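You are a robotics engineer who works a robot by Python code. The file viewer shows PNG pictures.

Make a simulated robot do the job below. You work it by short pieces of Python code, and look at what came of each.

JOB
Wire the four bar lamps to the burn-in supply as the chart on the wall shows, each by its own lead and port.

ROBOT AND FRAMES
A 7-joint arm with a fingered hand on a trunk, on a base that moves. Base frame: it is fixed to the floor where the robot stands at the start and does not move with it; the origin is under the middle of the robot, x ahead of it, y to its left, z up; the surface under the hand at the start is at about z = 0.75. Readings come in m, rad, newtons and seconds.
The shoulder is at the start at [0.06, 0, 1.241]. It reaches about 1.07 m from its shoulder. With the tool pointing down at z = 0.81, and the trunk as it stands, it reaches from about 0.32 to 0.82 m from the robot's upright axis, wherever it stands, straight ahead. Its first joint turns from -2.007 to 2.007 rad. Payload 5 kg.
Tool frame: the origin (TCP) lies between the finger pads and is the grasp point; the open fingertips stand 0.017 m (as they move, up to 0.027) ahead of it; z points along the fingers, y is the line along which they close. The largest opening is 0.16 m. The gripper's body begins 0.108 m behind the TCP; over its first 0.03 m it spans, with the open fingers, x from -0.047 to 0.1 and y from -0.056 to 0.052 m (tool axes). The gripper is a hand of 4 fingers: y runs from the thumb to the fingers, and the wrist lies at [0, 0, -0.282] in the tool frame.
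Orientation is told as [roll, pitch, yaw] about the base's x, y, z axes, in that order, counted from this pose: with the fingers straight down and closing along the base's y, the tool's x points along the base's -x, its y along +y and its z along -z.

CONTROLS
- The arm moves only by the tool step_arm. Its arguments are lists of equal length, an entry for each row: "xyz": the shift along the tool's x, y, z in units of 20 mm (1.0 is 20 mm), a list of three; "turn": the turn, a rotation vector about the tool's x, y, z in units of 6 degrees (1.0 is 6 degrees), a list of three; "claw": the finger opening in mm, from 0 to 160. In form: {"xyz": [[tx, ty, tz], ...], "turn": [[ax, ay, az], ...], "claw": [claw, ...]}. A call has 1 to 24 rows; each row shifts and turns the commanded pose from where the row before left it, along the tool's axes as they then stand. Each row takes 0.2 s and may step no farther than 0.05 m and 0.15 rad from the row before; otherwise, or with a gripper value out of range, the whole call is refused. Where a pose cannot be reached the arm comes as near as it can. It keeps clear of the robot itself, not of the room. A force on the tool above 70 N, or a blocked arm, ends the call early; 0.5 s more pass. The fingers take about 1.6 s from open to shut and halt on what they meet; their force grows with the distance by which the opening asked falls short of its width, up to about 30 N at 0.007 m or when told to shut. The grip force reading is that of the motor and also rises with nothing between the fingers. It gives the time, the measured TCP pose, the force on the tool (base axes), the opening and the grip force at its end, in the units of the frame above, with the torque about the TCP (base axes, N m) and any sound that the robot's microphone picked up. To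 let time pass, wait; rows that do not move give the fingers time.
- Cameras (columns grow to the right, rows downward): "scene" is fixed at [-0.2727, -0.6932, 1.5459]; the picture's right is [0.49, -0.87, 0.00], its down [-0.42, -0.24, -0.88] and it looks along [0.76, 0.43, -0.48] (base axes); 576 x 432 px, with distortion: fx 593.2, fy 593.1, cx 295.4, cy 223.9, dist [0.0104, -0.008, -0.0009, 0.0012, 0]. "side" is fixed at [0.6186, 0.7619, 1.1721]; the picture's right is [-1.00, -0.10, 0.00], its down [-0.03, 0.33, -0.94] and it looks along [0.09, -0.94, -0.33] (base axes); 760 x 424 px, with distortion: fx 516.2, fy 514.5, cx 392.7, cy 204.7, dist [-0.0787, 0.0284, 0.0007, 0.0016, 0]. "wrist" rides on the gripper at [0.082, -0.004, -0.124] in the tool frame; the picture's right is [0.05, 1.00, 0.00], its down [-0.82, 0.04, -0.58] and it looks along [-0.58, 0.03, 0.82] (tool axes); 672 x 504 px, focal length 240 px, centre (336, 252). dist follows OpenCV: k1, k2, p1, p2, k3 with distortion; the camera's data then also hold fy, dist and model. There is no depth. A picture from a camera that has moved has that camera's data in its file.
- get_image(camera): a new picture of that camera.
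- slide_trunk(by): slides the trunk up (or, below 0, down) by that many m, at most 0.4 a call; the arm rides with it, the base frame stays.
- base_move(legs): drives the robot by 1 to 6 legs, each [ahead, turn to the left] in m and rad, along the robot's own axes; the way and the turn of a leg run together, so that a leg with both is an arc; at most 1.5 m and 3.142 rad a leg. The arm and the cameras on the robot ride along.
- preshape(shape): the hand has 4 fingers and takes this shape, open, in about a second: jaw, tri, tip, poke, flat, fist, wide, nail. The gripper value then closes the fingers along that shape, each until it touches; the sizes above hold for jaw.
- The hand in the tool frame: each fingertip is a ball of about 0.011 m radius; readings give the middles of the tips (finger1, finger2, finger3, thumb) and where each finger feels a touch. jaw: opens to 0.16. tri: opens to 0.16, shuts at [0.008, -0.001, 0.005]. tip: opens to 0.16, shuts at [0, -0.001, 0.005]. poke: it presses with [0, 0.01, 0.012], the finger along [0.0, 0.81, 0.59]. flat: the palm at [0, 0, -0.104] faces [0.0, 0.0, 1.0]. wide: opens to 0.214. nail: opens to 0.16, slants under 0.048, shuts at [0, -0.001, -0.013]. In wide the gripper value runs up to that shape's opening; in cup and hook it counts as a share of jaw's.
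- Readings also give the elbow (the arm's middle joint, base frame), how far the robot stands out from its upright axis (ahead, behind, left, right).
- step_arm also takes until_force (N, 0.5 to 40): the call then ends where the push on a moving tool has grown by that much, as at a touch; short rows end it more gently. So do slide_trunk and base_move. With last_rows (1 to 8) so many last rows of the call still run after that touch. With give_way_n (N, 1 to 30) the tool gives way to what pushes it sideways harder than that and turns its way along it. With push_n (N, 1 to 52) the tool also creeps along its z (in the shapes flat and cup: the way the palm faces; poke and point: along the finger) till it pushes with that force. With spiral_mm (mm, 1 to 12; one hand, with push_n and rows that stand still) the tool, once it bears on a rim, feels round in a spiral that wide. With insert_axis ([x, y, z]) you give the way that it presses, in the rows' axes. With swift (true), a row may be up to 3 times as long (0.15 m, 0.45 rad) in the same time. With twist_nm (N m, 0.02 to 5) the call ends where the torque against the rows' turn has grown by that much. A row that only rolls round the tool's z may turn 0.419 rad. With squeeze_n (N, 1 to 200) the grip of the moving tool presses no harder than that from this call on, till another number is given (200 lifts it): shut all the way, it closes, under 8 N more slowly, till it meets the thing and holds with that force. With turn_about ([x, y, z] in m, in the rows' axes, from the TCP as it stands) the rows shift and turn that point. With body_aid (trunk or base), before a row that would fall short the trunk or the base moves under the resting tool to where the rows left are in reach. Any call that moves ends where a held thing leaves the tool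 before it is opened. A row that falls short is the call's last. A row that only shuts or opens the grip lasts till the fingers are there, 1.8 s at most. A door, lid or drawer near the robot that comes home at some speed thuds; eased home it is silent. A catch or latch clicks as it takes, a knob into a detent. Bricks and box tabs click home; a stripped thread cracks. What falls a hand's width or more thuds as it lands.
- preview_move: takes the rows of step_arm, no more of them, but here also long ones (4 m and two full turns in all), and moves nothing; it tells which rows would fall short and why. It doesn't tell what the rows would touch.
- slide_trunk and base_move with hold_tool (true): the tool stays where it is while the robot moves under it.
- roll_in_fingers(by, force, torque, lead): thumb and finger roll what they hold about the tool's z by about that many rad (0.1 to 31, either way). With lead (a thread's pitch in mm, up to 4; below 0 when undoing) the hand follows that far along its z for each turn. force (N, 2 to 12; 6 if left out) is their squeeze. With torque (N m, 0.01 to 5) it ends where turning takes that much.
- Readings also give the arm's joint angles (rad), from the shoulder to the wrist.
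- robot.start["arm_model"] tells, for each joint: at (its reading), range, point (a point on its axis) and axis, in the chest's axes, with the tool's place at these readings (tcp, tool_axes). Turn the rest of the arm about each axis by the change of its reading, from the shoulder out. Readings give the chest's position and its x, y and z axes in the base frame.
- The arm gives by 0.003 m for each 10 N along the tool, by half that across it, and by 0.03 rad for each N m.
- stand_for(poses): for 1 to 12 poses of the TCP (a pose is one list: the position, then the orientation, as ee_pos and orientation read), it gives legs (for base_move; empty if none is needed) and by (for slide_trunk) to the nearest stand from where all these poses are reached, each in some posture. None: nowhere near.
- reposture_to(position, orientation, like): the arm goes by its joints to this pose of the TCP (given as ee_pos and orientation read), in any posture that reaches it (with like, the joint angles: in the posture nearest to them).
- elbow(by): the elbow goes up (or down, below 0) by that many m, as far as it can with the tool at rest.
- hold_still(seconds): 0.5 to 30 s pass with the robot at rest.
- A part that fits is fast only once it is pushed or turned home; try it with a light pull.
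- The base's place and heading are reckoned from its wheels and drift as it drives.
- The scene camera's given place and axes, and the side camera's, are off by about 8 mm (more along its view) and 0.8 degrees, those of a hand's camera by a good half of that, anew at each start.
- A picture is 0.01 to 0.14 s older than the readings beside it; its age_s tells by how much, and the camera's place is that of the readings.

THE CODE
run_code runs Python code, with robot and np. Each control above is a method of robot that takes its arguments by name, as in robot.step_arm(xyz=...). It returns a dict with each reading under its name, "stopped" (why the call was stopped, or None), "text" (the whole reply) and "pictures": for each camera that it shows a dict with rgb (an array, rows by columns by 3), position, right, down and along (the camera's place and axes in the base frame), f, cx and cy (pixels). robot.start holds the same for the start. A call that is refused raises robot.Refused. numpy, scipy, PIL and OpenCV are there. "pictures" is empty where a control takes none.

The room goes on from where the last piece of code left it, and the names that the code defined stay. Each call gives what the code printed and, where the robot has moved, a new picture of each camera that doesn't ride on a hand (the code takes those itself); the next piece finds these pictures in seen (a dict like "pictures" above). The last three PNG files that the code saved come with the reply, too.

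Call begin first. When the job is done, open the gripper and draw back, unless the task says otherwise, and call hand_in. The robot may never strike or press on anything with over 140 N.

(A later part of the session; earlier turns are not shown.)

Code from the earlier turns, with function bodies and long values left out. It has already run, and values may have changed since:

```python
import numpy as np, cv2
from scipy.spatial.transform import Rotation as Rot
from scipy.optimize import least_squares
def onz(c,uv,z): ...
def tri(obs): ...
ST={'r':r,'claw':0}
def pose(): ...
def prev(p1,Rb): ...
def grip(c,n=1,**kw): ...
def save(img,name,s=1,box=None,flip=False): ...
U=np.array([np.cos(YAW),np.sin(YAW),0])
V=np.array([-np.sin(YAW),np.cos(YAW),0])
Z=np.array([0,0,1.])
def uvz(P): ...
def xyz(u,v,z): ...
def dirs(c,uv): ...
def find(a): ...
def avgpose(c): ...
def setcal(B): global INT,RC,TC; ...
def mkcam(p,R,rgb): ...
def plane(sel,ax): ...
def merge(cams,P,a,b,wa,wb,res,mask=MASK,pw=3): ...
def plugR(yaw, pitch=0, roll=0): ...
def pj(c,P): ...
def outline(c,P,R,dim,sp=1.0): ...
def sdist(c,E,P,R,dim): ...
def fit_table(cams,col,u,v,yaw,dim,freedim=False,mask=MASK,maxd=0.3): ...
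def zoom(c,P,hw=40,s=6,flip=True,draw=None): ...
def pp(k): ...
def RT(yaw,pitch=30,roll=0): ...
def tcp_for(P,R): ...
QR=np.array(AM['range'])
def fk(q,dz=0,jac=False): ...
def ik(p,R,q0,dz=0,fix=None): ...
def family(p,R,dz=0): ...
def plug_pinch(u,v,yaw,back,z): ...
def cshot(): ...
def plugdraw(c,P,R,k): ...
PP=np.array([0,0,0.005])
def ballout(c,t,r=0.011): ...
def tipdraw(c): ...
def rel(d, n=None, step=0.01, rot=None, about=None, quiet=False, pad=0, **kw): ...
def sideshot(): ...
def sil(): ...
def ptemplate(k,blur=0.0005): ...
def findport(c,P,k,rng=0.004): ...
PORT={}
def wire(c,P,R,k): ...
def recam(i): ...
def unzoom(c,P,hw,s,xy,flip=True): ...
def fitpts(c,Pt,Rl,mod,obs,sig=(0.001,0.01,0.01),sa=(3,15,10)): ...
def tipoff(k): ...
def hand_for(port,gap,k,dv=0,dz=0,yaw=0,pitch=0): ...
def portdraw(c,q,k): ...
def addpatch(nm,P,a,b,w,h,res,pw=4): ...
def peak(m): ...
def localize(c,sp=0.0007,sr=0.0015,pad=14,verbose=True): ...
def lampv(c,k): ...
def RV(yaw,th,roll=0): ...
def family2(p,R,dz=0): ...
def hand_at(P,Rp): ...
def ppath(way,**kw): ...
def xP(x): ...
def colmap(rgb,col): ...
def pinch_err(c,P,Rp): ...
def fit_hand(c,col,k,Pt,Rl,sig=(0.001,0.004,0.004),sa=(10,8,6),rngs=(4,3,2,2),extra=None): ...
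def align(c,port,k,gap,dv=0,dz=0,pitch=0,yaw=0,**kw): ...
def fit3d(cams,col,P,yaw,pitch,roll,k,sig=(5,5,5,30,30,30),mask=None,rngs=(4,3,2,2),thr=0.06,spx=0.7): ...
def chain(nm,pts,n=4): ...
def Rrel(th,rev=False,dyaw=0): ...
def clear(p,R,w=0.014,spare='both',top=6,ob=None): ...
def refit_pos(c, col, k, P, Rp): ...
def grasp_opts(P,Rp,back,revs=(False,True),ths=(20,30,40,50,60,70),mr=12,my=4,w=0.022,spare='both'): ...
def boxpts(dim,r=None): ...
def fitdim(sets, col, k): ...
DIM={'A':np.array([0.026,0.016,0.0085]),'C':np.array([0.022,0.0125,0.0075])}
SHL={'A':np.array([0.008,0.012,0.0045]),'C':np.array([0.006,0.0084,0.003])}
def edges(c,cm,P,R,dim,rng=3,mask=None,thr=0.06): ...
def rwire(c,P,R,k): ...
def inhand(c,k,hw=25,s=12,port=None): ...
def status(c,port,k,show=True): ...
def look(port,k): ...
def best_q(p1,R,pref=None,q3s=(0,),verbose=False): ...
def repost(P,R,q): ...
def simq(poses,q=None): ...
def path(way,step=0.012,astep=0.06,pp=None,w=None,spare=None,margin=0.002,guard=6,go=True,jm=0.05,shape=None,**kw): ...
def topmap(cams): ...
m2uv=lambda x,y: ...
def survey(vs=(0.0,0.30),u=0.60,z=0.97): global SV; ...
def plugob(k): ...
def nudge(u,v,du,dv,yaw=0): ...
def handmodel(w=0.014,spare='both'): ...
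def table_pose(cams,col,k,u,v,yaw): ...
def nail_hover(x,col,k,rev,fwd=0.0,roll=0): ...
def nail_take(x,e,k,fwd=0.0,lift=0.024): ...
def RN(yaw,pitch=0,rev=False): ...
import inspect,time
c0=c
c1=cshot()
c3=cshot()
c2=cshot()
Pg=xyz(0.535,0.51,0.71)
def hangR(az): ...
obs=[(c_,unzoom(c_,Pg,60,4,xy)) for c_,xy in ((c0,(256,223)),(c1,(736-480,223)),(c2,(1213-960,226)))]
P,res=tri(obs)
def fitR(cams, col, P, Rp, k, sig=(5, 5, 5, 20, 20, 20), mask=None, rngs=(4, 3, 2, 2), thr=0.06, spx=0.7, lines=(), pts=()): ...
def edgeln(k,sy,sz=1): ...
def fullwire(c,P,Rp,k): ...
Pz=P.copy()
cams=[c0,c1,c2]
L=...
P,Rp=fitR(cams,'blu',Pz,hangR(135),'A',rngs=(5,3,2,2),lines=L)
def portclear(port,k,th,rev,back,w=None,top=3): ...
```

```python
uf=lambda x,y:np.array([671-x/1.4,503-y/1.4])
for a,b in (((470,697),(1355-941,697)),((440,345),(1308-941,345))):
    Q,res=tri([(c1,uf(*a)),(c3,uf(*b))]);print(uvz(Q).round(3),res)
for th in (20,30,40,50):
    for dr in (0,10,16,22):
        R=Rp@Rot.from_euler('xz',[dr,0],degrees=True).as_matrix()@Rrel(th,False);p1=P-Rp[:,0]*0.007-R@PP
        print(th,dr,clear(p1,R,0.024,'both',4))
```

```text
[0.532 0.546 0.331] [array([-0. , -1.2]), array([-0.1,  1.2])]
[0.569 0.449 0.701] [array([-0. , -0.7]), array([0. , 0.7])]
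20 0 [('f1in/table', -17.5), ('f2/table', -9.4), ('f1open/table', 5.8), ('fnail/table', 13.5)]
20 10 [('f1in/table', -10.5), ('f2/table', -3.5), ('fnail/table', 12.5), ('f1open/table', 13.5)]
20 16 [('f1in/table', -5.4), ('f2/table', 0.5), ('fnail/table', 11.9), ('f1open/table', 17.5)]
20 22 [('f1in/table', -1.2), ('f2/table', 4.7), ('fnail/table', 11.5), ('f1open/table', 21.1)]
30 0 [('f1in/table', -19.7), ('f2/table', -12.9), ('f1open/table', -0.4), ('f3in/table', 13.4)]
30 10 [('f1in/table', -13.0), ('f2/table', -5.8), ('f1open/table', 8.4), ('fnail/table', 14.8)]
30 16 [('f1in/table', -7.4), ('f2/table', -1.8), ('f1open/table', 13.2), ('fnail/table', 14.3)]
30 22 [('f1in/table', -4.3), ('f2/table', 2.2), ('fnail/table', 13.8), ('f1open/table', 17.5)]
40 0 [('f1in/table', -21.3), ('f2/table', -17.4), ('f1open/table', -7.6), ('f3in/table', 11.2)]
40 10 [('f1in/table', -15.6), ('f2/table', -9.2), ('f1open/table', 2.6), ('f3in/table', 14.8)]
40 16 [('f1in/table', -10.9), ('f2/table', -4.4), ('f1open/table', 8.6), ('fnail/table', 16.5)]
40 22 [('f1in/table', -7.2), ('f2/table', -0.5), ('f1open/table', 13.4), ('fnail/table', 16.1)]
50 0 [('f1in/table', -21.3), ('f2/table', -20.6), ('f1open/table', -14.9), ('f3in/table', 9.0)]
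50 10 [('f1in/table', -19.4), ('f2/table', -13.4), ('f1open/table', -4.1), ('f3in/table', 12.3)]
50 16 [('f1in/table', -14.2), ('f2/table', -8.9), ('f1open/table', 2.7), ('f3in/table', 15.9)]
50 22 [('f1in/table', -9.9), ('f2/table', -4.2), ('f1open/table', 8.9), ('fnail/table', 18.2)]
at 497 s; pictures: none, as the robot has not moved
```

```python
for th in (10,15,20,25):
    for dr in (6,10,13):
        R=Rp@Rot.from_euler('xz',[dr,-2],degrees=True).as_matrix()@Rrel(th,True);p1=P-Rp[:,0]*0.007-R@PP
        print(th,dr,clear(p1,R,0.023,'both',2))
Rg=Rp@Rot.from_euler('xz',[10,-2],degrees=True).as_matrix()@Rrel(15,True);Pg=P-Rp[:,0]*0.007
p,R=pose()
path([(p+R@PP+V*0.02+Z*0.02,R)],guard=4,step=0.025)
grip(26,squeeze_n=200)
print(prev(Pg-Rg[:,2]*0.035-Rg@PP,Rg))
path([(Pg-Rg[:,2]*0.035,Rg)],guard=4,step=0.02,astep=0.08)
c4=cshot()
save(np.hstack([zoom(c4,P,50,6,flip=True,draw=fullwire(c4,P,Rp,'A')+tipdraw(c4)),zoom(c4,P,50,6,flip=True)]),'a.png',1)
```

```text
10 6 [('thumb/table', 0.7), ('tnail/table', 12.6)]
10 10 [('thumb/table', 1.9), ('tnail/table', 11.9)]
10 13 [('thumb/table', 2.7), ('tnail/table', 11.2)]
15 6 [('thumb/table', -0.4), ('tnail/table', 13.8)]
15 10 [('thumb/table', 1.3), ('tnail/table', 13.1)]
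15 13 [('thumb/table', 2.3), ('tnail/table', 12.5)]
20 6 [('thumb/table', -3.6), ('tnail/table', 15.0)]
20 10 [('thumb/table', 0.5), ('tnail/table', 14.2)]
20 13 [('thumb/table', 1.8), ('tnail/table', 13.6)]
25 6 [('thumb/table', -7.0), ('tnail/table', 16.1)]
25 10 [('thumb/table', -2.9), ('tnail/table', 15.4)]
25 13 [('thumb/table', 0.2), ('tnail/table', 14.8)]
rows 2 least clearance ('f3open/table', 44.2, 1) joint margin (0.71, 4) q end [-0.9  1.4 -0.4  0.7 -0.4  1.8  0.4]
t 498.6 pos [0.6406, 0.3996, 0.7561] ori [0.004, -0.481, -1.843] F [0.4, -0.3, 0.5] T [0.0, 0.03, -0.01] w 0.0605 gf 0.1 stop: None []
   q [-0.953, 1.363, -0.445, 0.778, -0.351, 1.759, 0.422]
every row is in reach
fingertips at the last pose, as now bent (base frame): [[0.743, 0.435, 0.764], [0.658, 0.371, 0.749], [0.748, 0.391, 0.804], [0.614, 0.358, 0.741]]
rows 9 least clearance ('tnail/table', 14.7, 9) joint margin (0.68, 1) q end [-1.3  1.3 -0.6  1.2 -0.5  1.3  0.5]
t 502.4 pos [0.6371, 0.3682, 0.7485] ori [0.288, -0.743, -1.454] F [0.6, 0.7, 0.4] T [0.02, 0.05, 0.0] w 0.0251 gf 0.2 stop: None []
   q [-1.283, 1.306, -0.585, 1.211, -0.496, 1.272, 0.501]
at 503 s; pictures: scene, side, a.png
```

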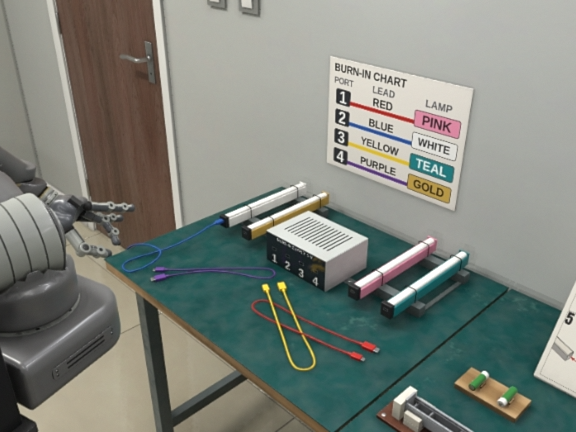

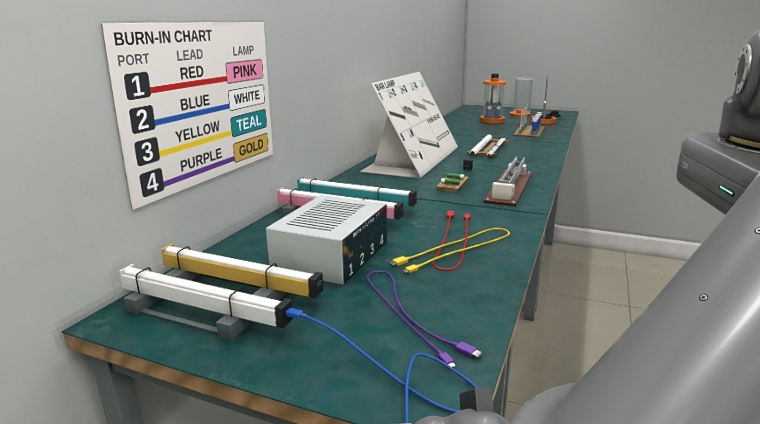

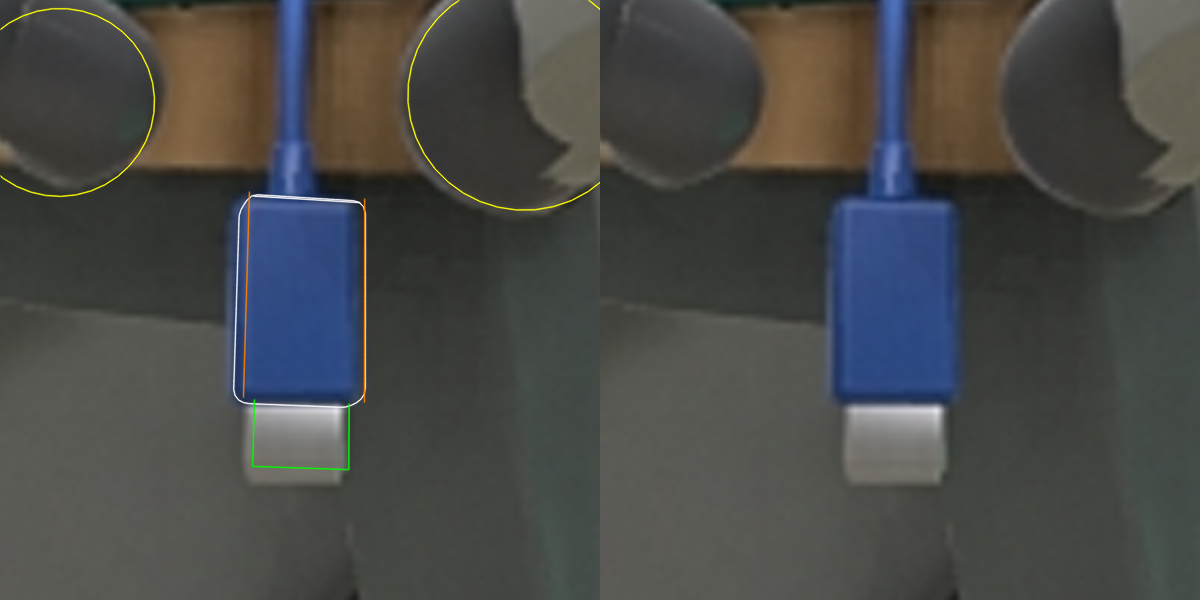

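```python
cams=[c0,c1,c2,c4]
P,Rp=fitR(cams,'blu',P,Rp@Rot.from_euler('x',8,degrees=True).as_matrix(),'A',rngs=(4,3,2,2),lines=L)
SHL['A']=np.array([0.010,0.012,0.0045])
save(np.hstack([zoom(c_,P,30,8,flip=True,draw=fullwire(c_,P,Rp,'A')) for c_ in cams]),'a.png',1)
print(pinch_err(c4,P,Rp)*1000, Rot.from_matrix(Rp.T@c4['R']@Rrel(15,True).T).as_euler('xyz',degrees=True))
G=grasp_opts(P,Rp,0.007,ths=(15,20,25,30,35),mr=10,w=0.021)
```

```text
blu A d [ 0.2 -0.2  0.1 -7.8  1.6  1.4] px [-0.1 -0.4 -0.6  0.3  0.  -0.4  1.   0.2] [163, 137, 127, 132] med 0.15 uvz [532.  508.3 713.5] axes x [-0.16  0.48 -0.86] z [-0.7   0.56  0.44]
[-16.9697  -8.0958  33.3344] [10.1119 -1.3339 -3.0709]
rev False th 15 ('f1in/table', -7.2) dr 10.0 dy -4 wrist r 0.69 [0.38 0.65 0.92]
rev False th 20 ('f1in/table', -7.9) dr 10.0 dy -4 wrist r 0.68 [0.39 0.63 0.93]
rev False th 25 ('f1in/table', -9.4) dr 10.0 dy -4 wrist r 0.67 [0.4  0.61 0.95]
rev False th 30 ('f1in/table', -10.8) dr 10.0 dy -4 wrist r 0.66 [0.41 0.59 0.96]
rev False th 35 ('f1in/table', -11.6) dr 10.0 dy -4 wrist r 0.64 [0.42 0.57 0.97]
rev True th 15 ('thumb/table', 2.2) dr 10.0 dy -4 wrist r 0.69 [0.38 0.65 0.92]
rev True th 20 ('thumb/table', 1.6) dr 10.0 dy -4 wrist r 0.68 [0.39 0.63 0.93]
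rev True th 25 ('thumb/table', -1.9) dr 10.0 dy 0 wrist r 0.68 [0.4  0.62 0.95]
rev True th 30 ('thumb/table', -4.9) dr 10.0 dy 0 wrist r 0.67 [0.41 0.6  0.96]
rev True th 35 ('thumb/table', -5.9) dr 10.0 dy 4 wrist r 0.67 [0.43 0.59 0.97]
at 503 s; pictures: a.png
```

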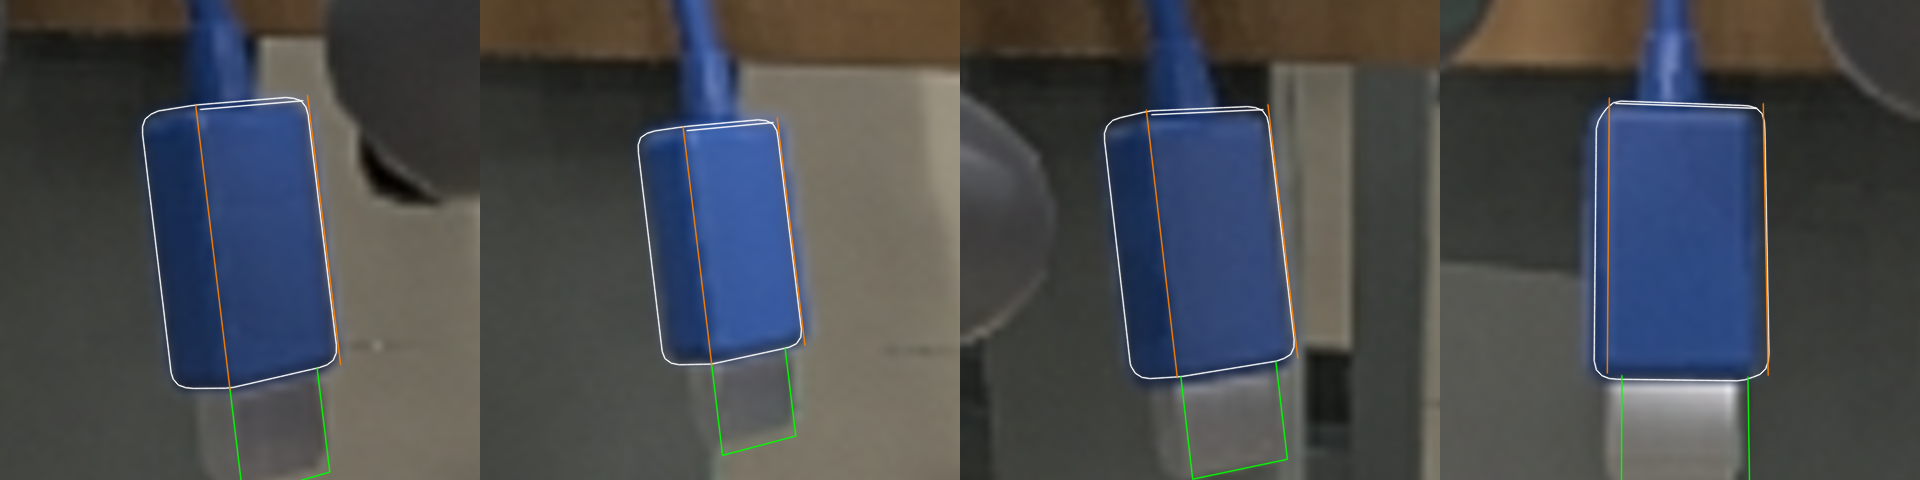

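```python
Rp2=Rp@Rot.from_euler('x',8,degrees=True).as_matrix()
P2,Rp2=fitR(cams,'blu',P,Rp2,'A',sig=(5,5,5,0.05,20,20),rngs=(3,2,2))
save(np.hstack([zoom(c_,P2,34,7,flip=True,draw=fullwire(c_,P2,Rp2,'A')) for c_ in cams]),'a.png',1)
G=grasp_opts(P2,Rp2,0.007,revs=(True,),ths=(20,25,30,35,40),mr=10,w=0.021)
G2=grasp_opts(P2,Rp2,0.007,revs=(False,),ths=(25,30,35,40),mr=12,w=0.021)
```

```text
blu A d [-0.8 -2.6 -1.6 -0.  -0.5  0.1] px [ 0.9 -0.4  0.1  0.3  1.6 -0.1  4.   1. ] [163, 138, 126, 132] med 0.25 uvz [531.2 505.7 711.9] axes x [-0.17  0.49 -0.86] z [-0.6   0.64  0.48]
rev True th 20 ('thumb/table', 2.1) dr 10.0 dy -4 wrist r 0.71 [0.42 0.65 0.94]
rev True th 25 ('thumb/table', 1.5) dr 10.0 dy -4 wrist r 0.70 [0.43 0.63 0.95]
rev True th 30 ('thumb/table', 0.1) dr 10.0 dy 0 wrist r 0.69 [0.44 0.62 0.97]
rev True th 35 ('thumb/table', -2.0) dr 10.0 dy 0 wrist r 0.68 [0.45 0.6  0.98]
rev True th 40 ('thumb/table', -4.7) dr 10.0 dy 0 wrist r 0.67 [0.46 0.57 0.99]
rev False th 25 ('f1in/table', -0.6) dr 12.0 dy -4 wrist r 0.70 [0.44 0.63 0.96]
rev False th 30 ('f1in/table', -2.1) dr 12.0 dy -4 wrist r 0.69 [0.44 0.61 0.97]
rev False th 35 ('f1in/table', -3.6) dr 12.0 dy -4 wrist r 0.68 [0.45 0.59 0.98]
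rev False th 40 ('f1in/table', -5.7) dr 12.0 dy -4 wrist r 0.66 [0.46 0.57 0.99]
at 503 s; pictures: a.png
```

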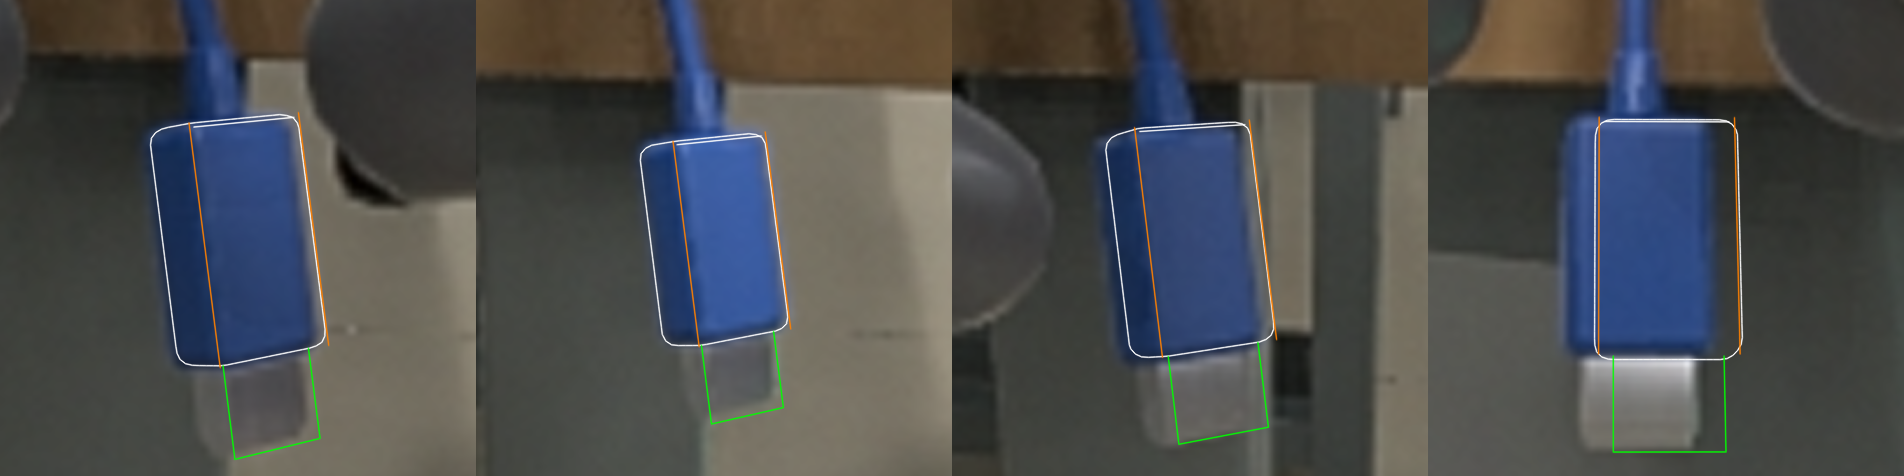

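```python
def rob(r,s=0.4): return np.sign(r)*np.sqrt(2*s*s*(np.sqrt(1+(r/s)**2)-1))
def fitR(cams,col,P,Rp,k,sig=(5,5,5,20,20,20),mask=None,rngs=(4,3,2,2),thr=0.06,spx=0.5,lines=(),pts=()):
    n=len(cams);x=np.zeros(6+2*n);cms=[colmap(c['rgb'],col) for c in cams]
    g=lambda x:(P+xyz(*(x[:3]/1000)),Rp@Rot.from_rotvec(x[3:6],degrees=True).as_matrix(),DIM[k])
    cs=lambda x:[dict(c,cx=c['cx']+x[6+2*i],cy=c['cy']+x[7+2*i]) for i,c in enumerate(cams)]
    def ex(x):
        P1,R1,_=g(x);C=cs(x);o=[]
        for i,a,b,uv in lines:
            qa,qb=pj(C[i],P1+np.array([a,b])@R1.T);d=(qb-qa)/np.linalg.norm(qb-qa);o+=[(uv-qa)@np.array([-d[1],d[0]])*2]
        for i,a,uv in pts: o+=list((pj(C[i],P1+R1@np.array(a))[0]-uv)*2)
        return np.array(o)
    for rng in rngs:
        Es=[edges(c,cm,*g(x),rng,mask,thr) for c,cm in zip(cs(x),cms)]
        f=lambda x:np.concatenate([rob(sdist(c,E,*g(x))) for c,E in zip(cs(x),Es) if len(E)>10]+[x/np.r_[sig,[spx]*(2*n)]*0.7,ex(x)])
        s=least_squares(lambda d:f(x+d),np.zeros(len(x)));x=x+s.x
    P1,R1,_=g(x)
    print(col,k,'d',x[:6].round(1),'px',x[6:].round(1),[len(E) for E in Es],'cost',round(s.cost,1),'uvz',(uvz(P1)*1000).round(1),'axes x',uvz(R1[:,0]).round(2),'z',uvz(R1[:,2]).round(2));return P1,R1
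for a in (-6,0,6,12,18): o=fitR(cams,'blu',P,Rp@Rot.from_euler('x',a,degrees=True).as_matrix(),'A',sig=(5,5,5,0.05,20,20),rngs=(3,2,2))
P2,Rp2=fitR(cams,'blu',P,Rp@Rot.from_euler('x',8,degrees=True).as_matrix(),'A',sig=(5,5,5,0.05,20,20),rngs=(3,2,2))
G2=grasp_opts(P2,Rp2,0.007,revs=(False,),ths=(30,35,40),mr=12,w=0.021)
best_q(*G2[False,35][5:],verbose=True)
R=Rrel(35);R=plugR(0)@R;print('port');best_q(PORT['p2']-U*0.02-R@PP,R,verbose=True);print(QR)
```

```text
blu A d [-0.2  2.   1.1  0.  -1.1 -0.5] px [ 0.2 -0.1 -0.5  0.5 -0.1 -0.5 -0.5 -0.1] [162, 136, 127, 133] cost 20.4 uvz [531.9 510.4 714.6] axes x [-0.17  0.5  -0.85] z [-0.77  0.48  0.43]
blu A d [-0.   0.4  0.2 -0.  -0.6  0. ] px [-0.  -0.3 -0.7  0.4  0.  -0.4  0.7  0.2] [163, 138, 128, 132] cost 12.0 uvz [532.  508.7 713.7] axes x [-0.17  0.49 -0.86] z [-0.7   0.55  0.45]
blu A d [ 0.1 -0.7 -0.5 -0.  -0.4  0.1] px [-0.2 -0.3 -0.8  0.3  0.2 -0.3  1.5  0.4] [164, 139, 126, 133] cost 23.2 uvz [532.1 507.7 713. ] axes x [-0.16  0.49 -0.86] z [-0.62  0.62  0.47]
blu A d [ 0.2 -1.4 -0.9 -0.  -0.3  0. ] px [-0.3 -0.4 -0.9  0.3  0.1 -0.2  1.7  0.6] [166, 140, 126, 132] cost 40.4 uvz [532.3 507.  712.6] axes x [-0.16  0.49 -0.86] z [-0.54  0.69  0.49]
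blu A d [ 0.5 -1.8 -1.1 -0.   0.6  0.1] px [-0.5 -0.4 -1.   0.2  0.  -0.2  1.8  0.7] [165, 140, 126, 131] cost 45.9 uvz [532.5 506.5 712.4] axes x [-0.16  0.47 -0.87] z [-0.45  0.75  0.49]
blu A d [ 0.1 -0.9 -0.6 -0.  -0.5 -0. ] px [-0.2 -0.3 -0.8  0.3  0.1 -0.3  1.5  0.5] [165, 139, 127, 133] cost 30.6 uvz [532.2 507.5 712.9] axes x [-0.16  0.49 -0.86] z [-0.6   0.64  0.48]
rev False th 30 ('f1in/table', -2.9) dr 12.0 dy -4 wrist r 0.69 [0.45 0.61 0.97]
rev False th 35 ('f1in/table', -4.4) dr 12.0 dy -4 wrist r 0.68 [0.45 0.59 0.98]
rev False th 40 ('f1in/table', -5.9) dr 12.0 dy -4 wrist r 0.66 [0.46 0.57 0.99]
    [-0.79  1.08  0.    1.39 -0.81  1.03 -2.37]
port
    [ 0.09  0.69  0.    2.13  0.44 -0.35 -1.68]
[[-1.9548  1.9548]
 [-0.3142  2.7053]
 [-2.5656  2.5656]
 [ 0.0349  2.5656]
 [-2.8623  2.8623]
 [-2.8623  2.8623]
 [-3.002   3.002 ]]
at 503 s; pictures: none, as the robot has not moved
```

```python
P,Rp=P2+V*0.0008,Rp2
Rg=Rp@Rot.from_euler('xz',[9,-2],degrees=True).as_matrix()@Rrel(32,False);Pg=P-Rp[:,0]*0.007
print(clear(Pg-Rg@PP,Rg,0.021,'open'),clear(Pg-Rg@PP,Rg,0.016,'both'))
p,R=pose();P0=p+R@PP
up=P0-R[:,2]*0.03+Z*0.08
rv=Rot.from_matrix(R.T@Rg).as_rotvec();print(np.degrees(rv))
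for s in (1,-1):
    Rm=Rot.from_matrix([R@Rot.from_euler('z',s*90,degrees=True).as_matrix()]).as_matrix()[0]
    path([(up,R),(up,Rm),(up,Rg),(Pg-Rg[:,2]*0.035,Rg)],go=False,step=0.03,astep=0.14)
```

```text
[('f2/table', -0.5), ('f1open/table', 13.7), ('fnail/table', 15.2), ('thumb/table', 24.1), ('tnail/table', 28.4), ('f3open/table', 37.1)] [('f1in/table', -6.6), ('f2/table', 0.5), ('f1open/table', 13.7), ('fnail/table', 15.4), ('f3in/table', 21.7), ('thumb/table', 23.0)]
[ -24.0993   10.2763 -175.9316]
rows 32 least clearance ('f2/table', 12.7, 32) joint margin (0.05, 7) q end [-1.5  1.5 -1.2  1.4  0.5  1.3  3. ]
rows 32 least clearance ('f2/table', 12.7, 32) joint margin (0.47, 7) q end [-0.8  1.1  0.   1.4 -0.9  1.2 -2.4]
at 503 s; pictures: none, as the robot has not moved
```

```python
path([(up,R),(up,Rm),(up,Rg),(Pg-Rg[:,2]*0.035,Rg)],step=0.03,astep=0.14,guard=0)
c5=cshot()
print(uvz(c5['position']))
save(np.hstack([zoom(c5,P,50,6,flip=False,draw=fullwire(c5,P,Rp,'A')+tipdraw(c5)),zoom(c5,P,50,6,flip=False)]),'a.png',1)
save(c5['rgb'],'w.png',1.5)
```

```text
rows 32 least clearance ('f2/table', 12.7, 32) joint margin (0.47, 7) q end [-0.8  1.1  0.   1.4 -0.9  1.2 -2.4]
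t 510.3 pos [0.6416, 0.3623, 0.753] ori [-0.162, 0.471, 1.709] F [-0.5, 1.0, 0.2] T [0.02, -0.01, 0.0] w 0.0251 gf 0.0 stop: None []
   q [-0.836, 1.059, 0.01, 1.367, -0.892, 1.157, -2.403]
[0.5135 0.496  0.9057]
at 511 s; pictures: scene, side, a.png, w.png
```

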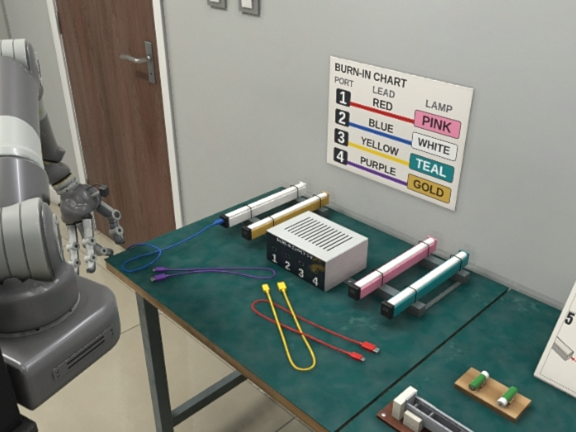

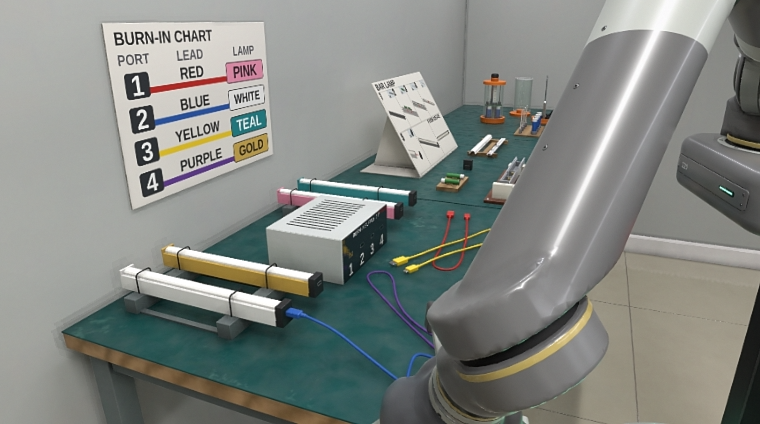

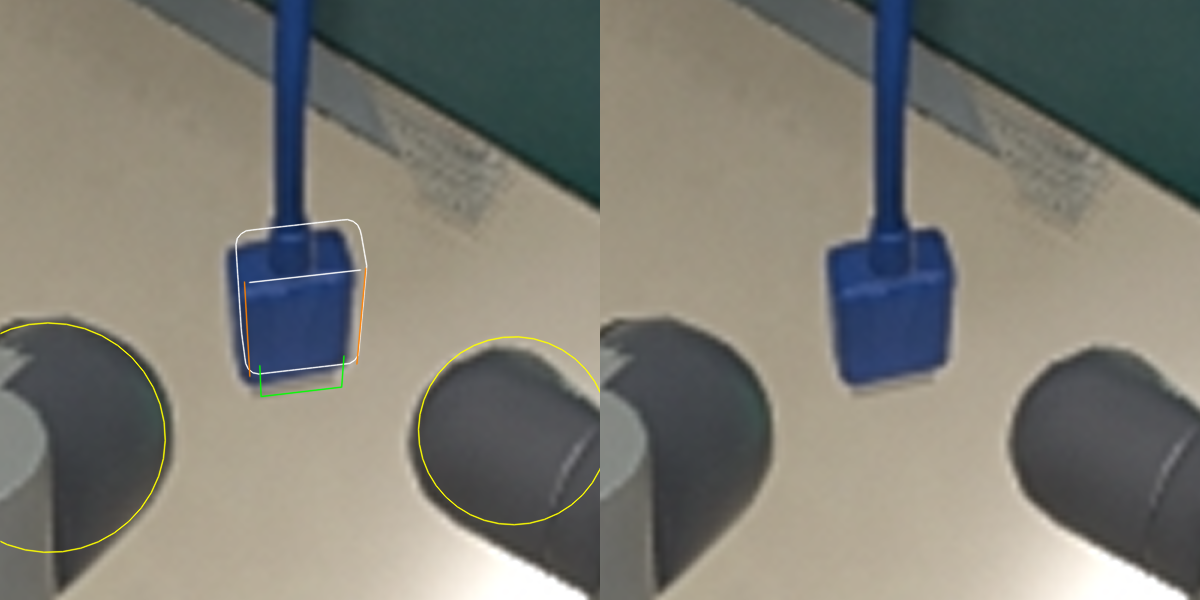

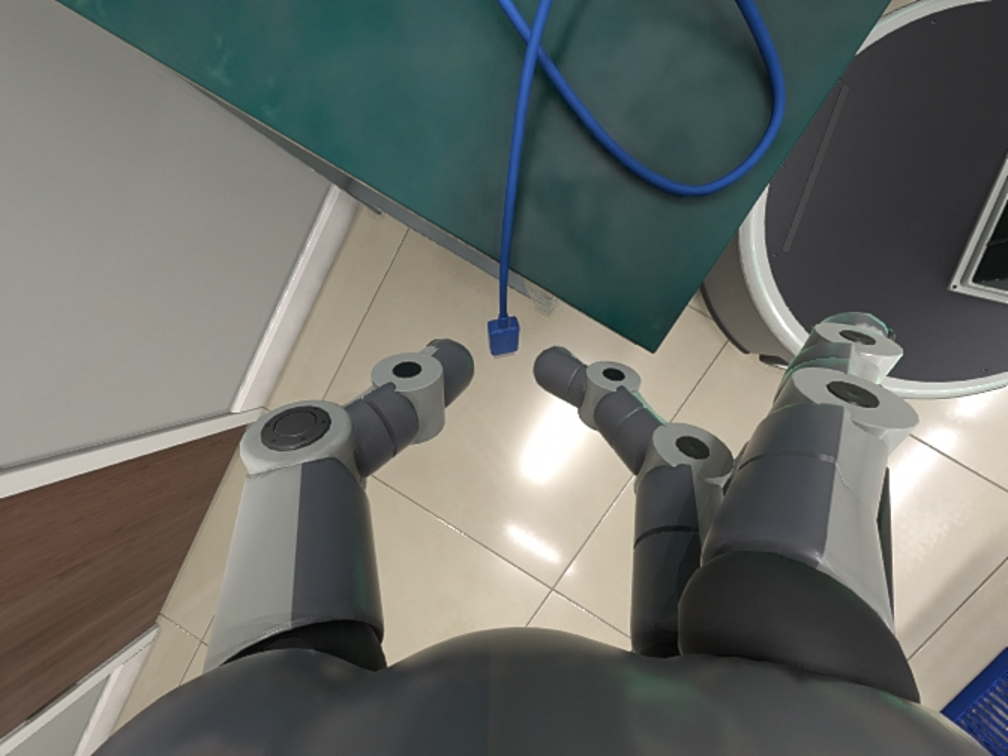

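```python
print(uvz(onz(c5,(654/1.5,352/1.5),0.75)))
cams=[c0,c1,c2,c4,c5]
P,Rp=fitR(cams,'blu',P,Rp,'A',rngs=(4,3,2,2),spx=0.7)
print('mismatch',Rot.from_matrix(Rp.T@c5['R']@Rrel(32).T).as_euler('xyz',degrees=True))
P=refit_pos(c5,'blu','A',P,Rp)
print(pinch_err(c5,P,Rp)*1000)
Rg=c5['R'];Pg=P-Rp[:,0]*0.007
print(clear(Pg-Rg@PP,Rg,0.021,'open'),clear(Pg-Rg@PP,Rg,0.016,'both'))
save(np.hstack([zoom(c_,P,34,7,flip=c_ is not c5,draw=fullwire(c_,P,Rp,'A')) for c_ in (c0,c2,c4,c5)]),'a.png',1)
```

```text
[0.4714 0.4811 0.75  ]
blu A d [-0.   0.8  0.6 -7.7  0.9  0.8] px [-0.2  0.2 -0.8  0.7 -0.2 -0.1  0.3  0.5 -1.   0.7] [163, 137, 128, 133, 125] cost 22.4 uvz [532.1 509.1 713.5] axes x [-0.16  0.47 -0.87] z [-0.7   0.57  0.44]
mismatch [16.6513 -0.4648 -3.2537]
shift [-0.85  0.61] 124
[-24.0233  -6.888   27.6557]
[('f2/table', 1.5), ('f1open/table', 13.8), ('fnail/table', 15.5), ('thumb/table', 25.9), ('tnail/table', 29.8), ('f3open/table', 37.9)] [('f1in/table', -6.7), ('f2/table', 2.5), ('f1open/table', 13.8), ('fnail/table', 15.9), ('f3in/table', 22.3), ('thumb/table', 24.8)]
at 511 s; pictures: a.png
```

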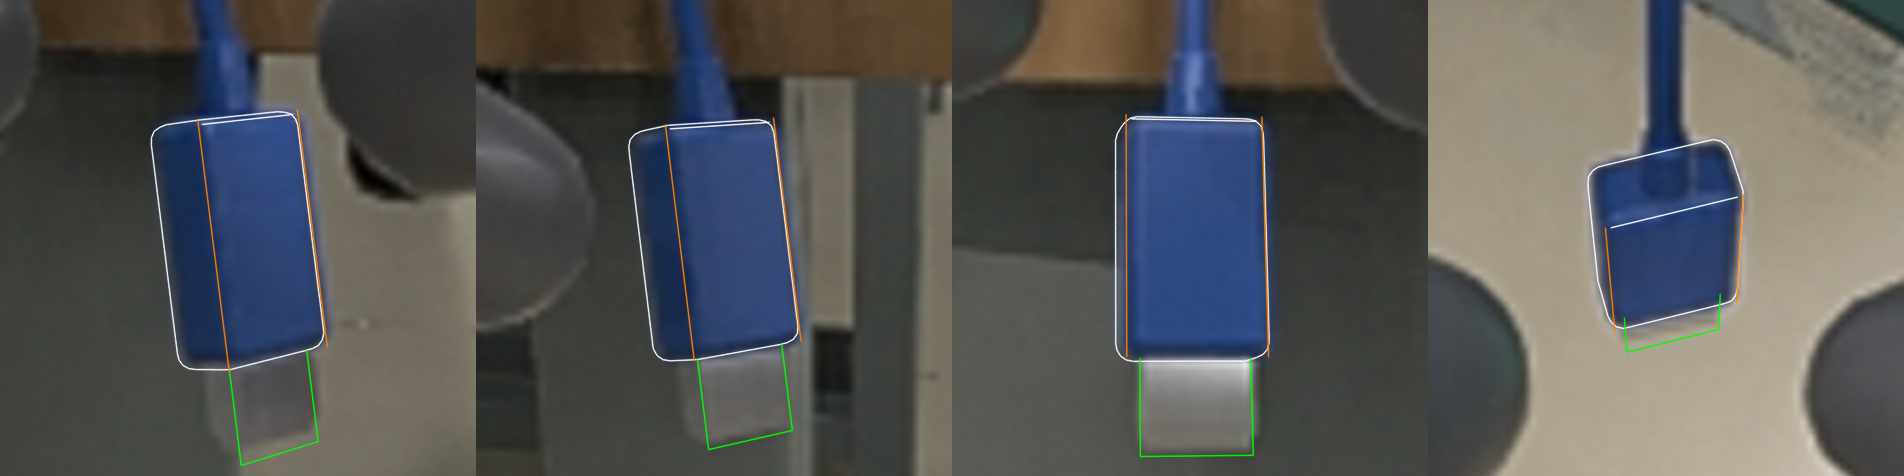

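```python
Rg=Rp@Rot.from_euler('xz',[13,-2],degrees=True).as_matrix()@Rrel(32,False);Pg=P-Rp[:,0]*0.007-Rg[:,1]*0.0025
print(clear(Pg-Rg@PP,Rg,0.022,'open',2))
grip(22)
path([(Pg-Rg[:,2]*0.02,Rg)],guard=3,margin=-0.002)
path([(Pg-Rg[:,2]*0.006,Rg)],guard=2,margin=-0.002,step=0.005)
c6=cshot();P6=refit_pos(c6,'blu','A',P,Rp);print(pinch_err(c6,P6,Rp)*1000,c6['tips'].round(4))
save(np.hstack([zoom(c6,P,50,6,flip=False,draw=fullwire(c6,P6,Rp,'A')+tipdraw(c6)),zoom(c6,P,50,6,flip=False)]),'a.png',1)
save(c6['rgb'],'w.png',1.5)
```

```text
[('f2/table', 0.1), ('f1open/table', 8.8)]
rows 2 least clearance ('f2/table', 7.0, 2) joint margin (0.6, 7) q end [-0.8  1.1 -0.   1.4 -0.9  1.1 -2.4]
t 512.5 pos [0.6422, 0.3551, 0.7413] ori [-0.174, 0.49, 1.765] F [0.0, 0.4, -0.2] T [0.01, 0.01, -0.01] w 0.0206 gf 0.0 stop: None []
   q [-0.846, 1.065, -0.002, 1.405, -0.923, 1.096, -2.386]
rows 3 least clearance ('f2/table', 2.4, 3) joint margin (0.62, 7) q end [-0.8  1.1 -0.   1.4 -0.9  1.1 -2.4]
t 513.6 pos [0.6513, 0.3484, 0.7297] ori [-0.185, 0.495, 1.759] F [-0.5, -0.2, 0.2] T [0.03, 0.01, 0.04] w 0.0206 gf 0.1 stop: None []
   q [-0.84, 1.094, -0.01, 1.386, -0.93, 1.079, -2.374]
shift [-1.83 -2.8 ] 70
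[-7.7126 -3.3529  5.3444] [[ 0.0297  0.1223 -0.0122]
 [-0.0011  0.0211  0.0059]
 [-0.0298  0.1252 -0.015 ]
 [ 0.0002 -0.0234  0.0042]]
at 514 s; pictures: scene, side, a.png, w.png
```

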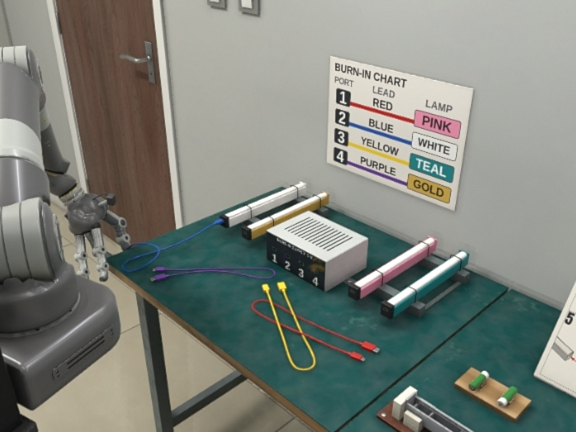

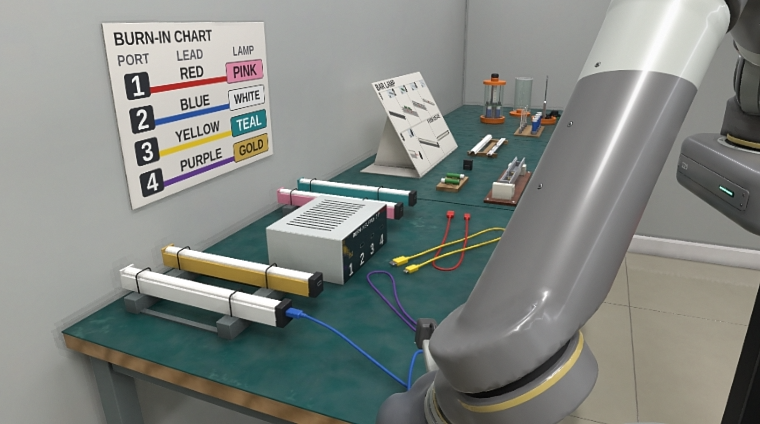

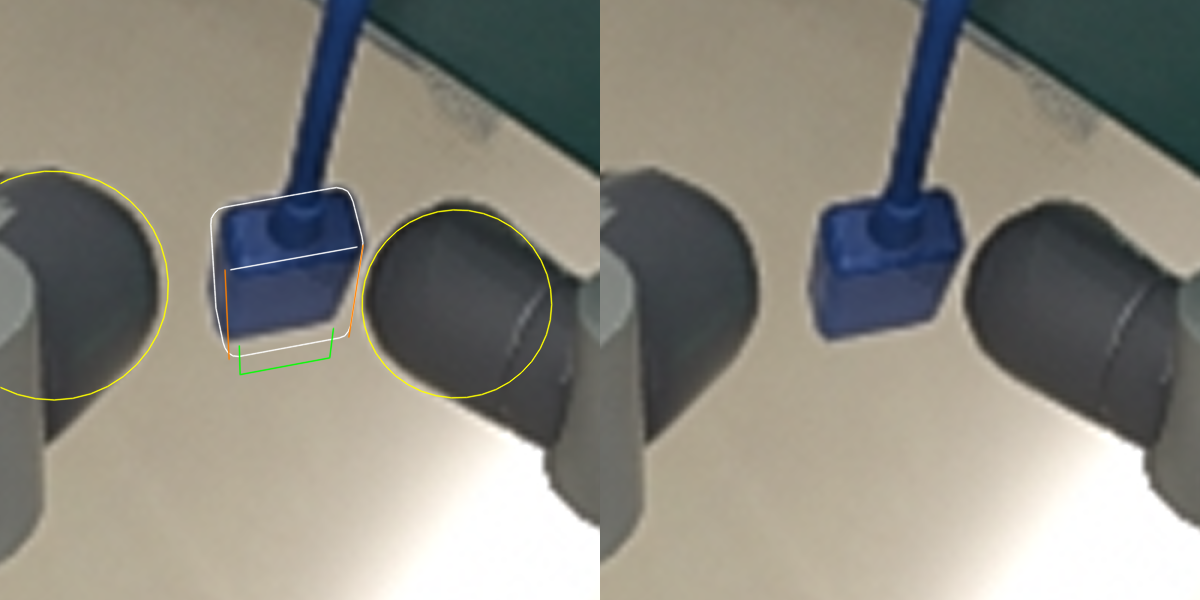

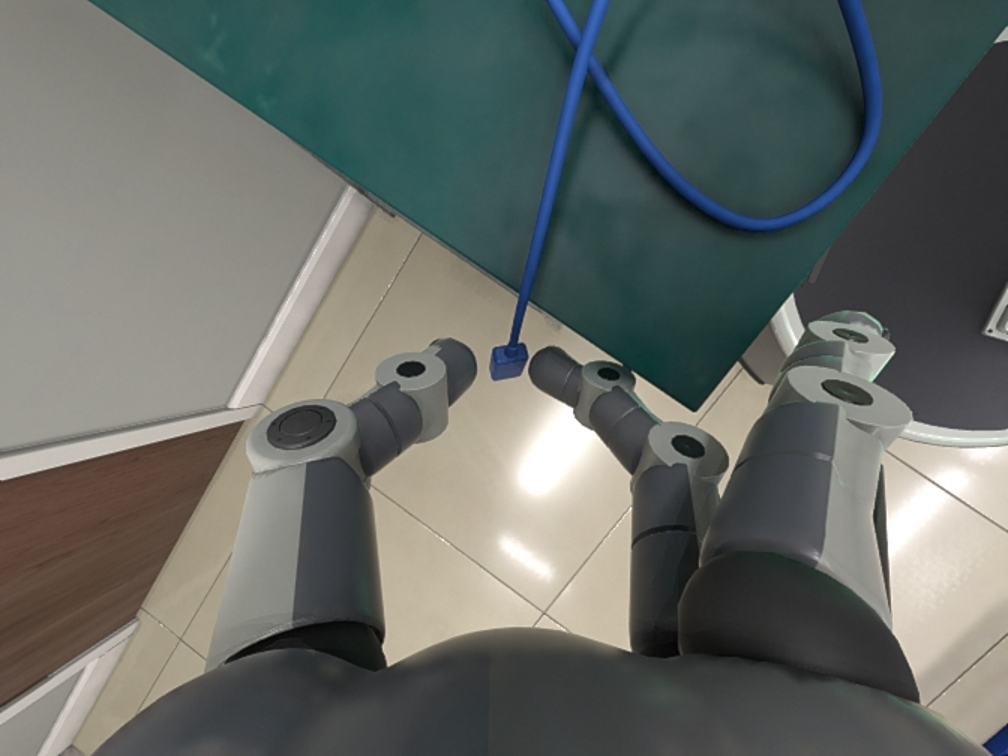

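```python
P7,R7=fitR([c6],'blu',P6,Rp@Rot.from_euler('y',8,degrees=True).as_matrix(),'A',sig=(2,2,2,15,15,15),rngs=(4,3,2,2),spx=0.05)
print('mismatch',Rot.from_matrix(R7.T@c6['R']@Rrel(32).T).as_euler('xyz',degrees=True),pinch_err(c6,P7,R7)*1000)
print(ST['r']['text'])
save(np.hstack([zoom(c6,P,30,10,flip=False,draw=fullwire(c6,P7,R7,'A')+tipdraw(c6)),zoom(c6,P,30,10,flip=False)]),'a.png',1)
```

```text
blu A d [ 1.2 -0.  -5.5 -1.1 -3.1 -3.8] px [-0. -0.] [124] cost 5.4 uvz [536.9 508.7 708.2] axes x [-0.06  0.46 -0.88] z [-0.72  0.59  0.36]
mismatch [14.3604 -4.6713  1.5668] [-12.6508  -4.8227   7.4295]
time: 514.1
ee_pos: [0.6517, 0.3492, 0.7278]
orientation: [-0.185, 0.495, 1.759]
contact_force: [1.1, 0.4, -0.2]
mean force: [0.31, -0.18, -0.11]
ft_torque: [0.02, -0.02, -0.01]
grip_width: 0.0206
gripper_force: 0.1
shape: tip
fingertips: [[0.0297, 0.1223, -0.0122], [-0.0011, 0.0211, 0.0059], [-0.0298, 0.1252, -0.015], [0.0002, -0.0234, 0.0042]]
joint angles: [-0.84, 1.094, -0.01, 1.386, -0.932, 1.077, -2.374]
elbow: [0.3911, 0.2682, 1.2602]
trunk travel left (down, up): [-0.726, 0.264]
robot x, y, heading: [0.0895, 0.0003, 0.002]
stands out: [0.629, 0.302, 0.535, 0.345]
chest position: [0.0878, -0.0001, 1.116]
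chest axes: [[1.0, -0.0013, -0.0001], [0.0013, 1.0, -0.0003], [0.0001, 0.0003, 1.0]]
at 514 s; pictures: a.png
```

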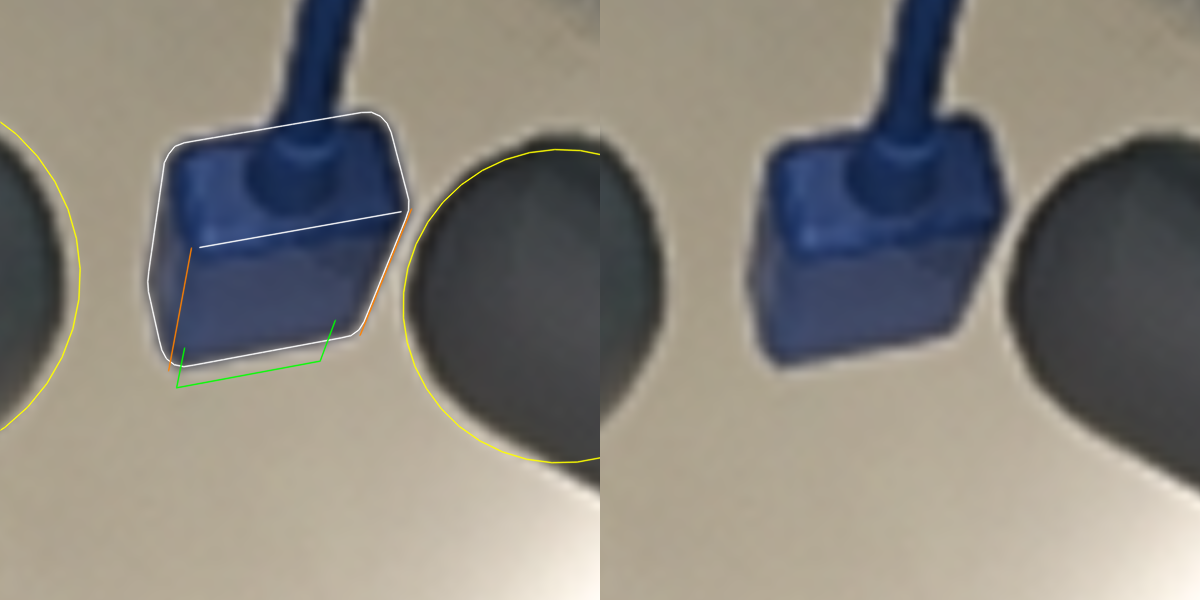

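```python
p,R=pose()
r=rel(R[:,1]*0.002+R[:,2]*0.001,n=2,until_force=2)
r=rel(R[:,2]*0.005,n=3,until_force=2)
c6=cshot();print([l for l in ST['r']['text'].split('\n') if 'touch' in l or 'force' in l])
P7,R7=fitR([c6],'blu',P,R7,'A',sig=(1,1,1,15,15,15),rngs=(6,4,3,2,2),spx=0.05)
print('mismatch',Rot.from_matrix(R7.T@c6['R']@Rrel(32).T).as_euler('xyz',degrees=True),pinch_err(c6,P7,R7)*1000)
save(np.hstack([zoom(c6,P,30,10,flip=False,draw=fullwire(c6,P7,R7,'A')+tipdraw(c6)),zoom(c6,P,30,10,flip=False)]),'a.png',1)
```

```text
t 514.7 pos [0.6504, 0.3475, 0.7274] ori [-0.185, 0.495, 1.759] F [1.0, 0.5, 0.7] T [0.02, -0.04, 0.02] w 0.0206 gf 0.2 stop: None []
t 515.9 pos [0.6501, 0.3475, 0.7243] ori [-0.185, 0.495, 1.759] F [-0.4, 0.8, 0.1] T [0.02, -0.05, -0.01] w 0.0214 gf 0.0 stop: stopped in row 3: the force on the tool changed by as much as was asked; the commanded pose now lies on the row's line, as far along as the tool got ['touch: [-, [0.0086, 0.0465, -0.0067], -, -]', "stopped in row 3: the force on the tool changed by as much as was asked; the commanded pose now lies on the row's line, as far along as the tool got"]
['contact_force: [0.4, 0.2, 0.1]', 'mean force: [0.15, 0.61, 0.02]', 'gripper_force: 0.1', 'touch: [-, [0.0091, 0.0464, -0.0073], -, -]']
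blu A d [ 0.1 -0.1 -2.1  4.6 -4.8  2.9] px [ 0. -0.] [131] cost 5.4 uvz [532.7 509.9 711.6] axes x [-0.15  0.48 -0.86] z [-0.66  0.6   0.45]
mismatch [ 9.7521  0.1098 -1.2333] [-8.6221 -2.2741  0.8477]
at 517 s; pictures: scene, side, a.png
```

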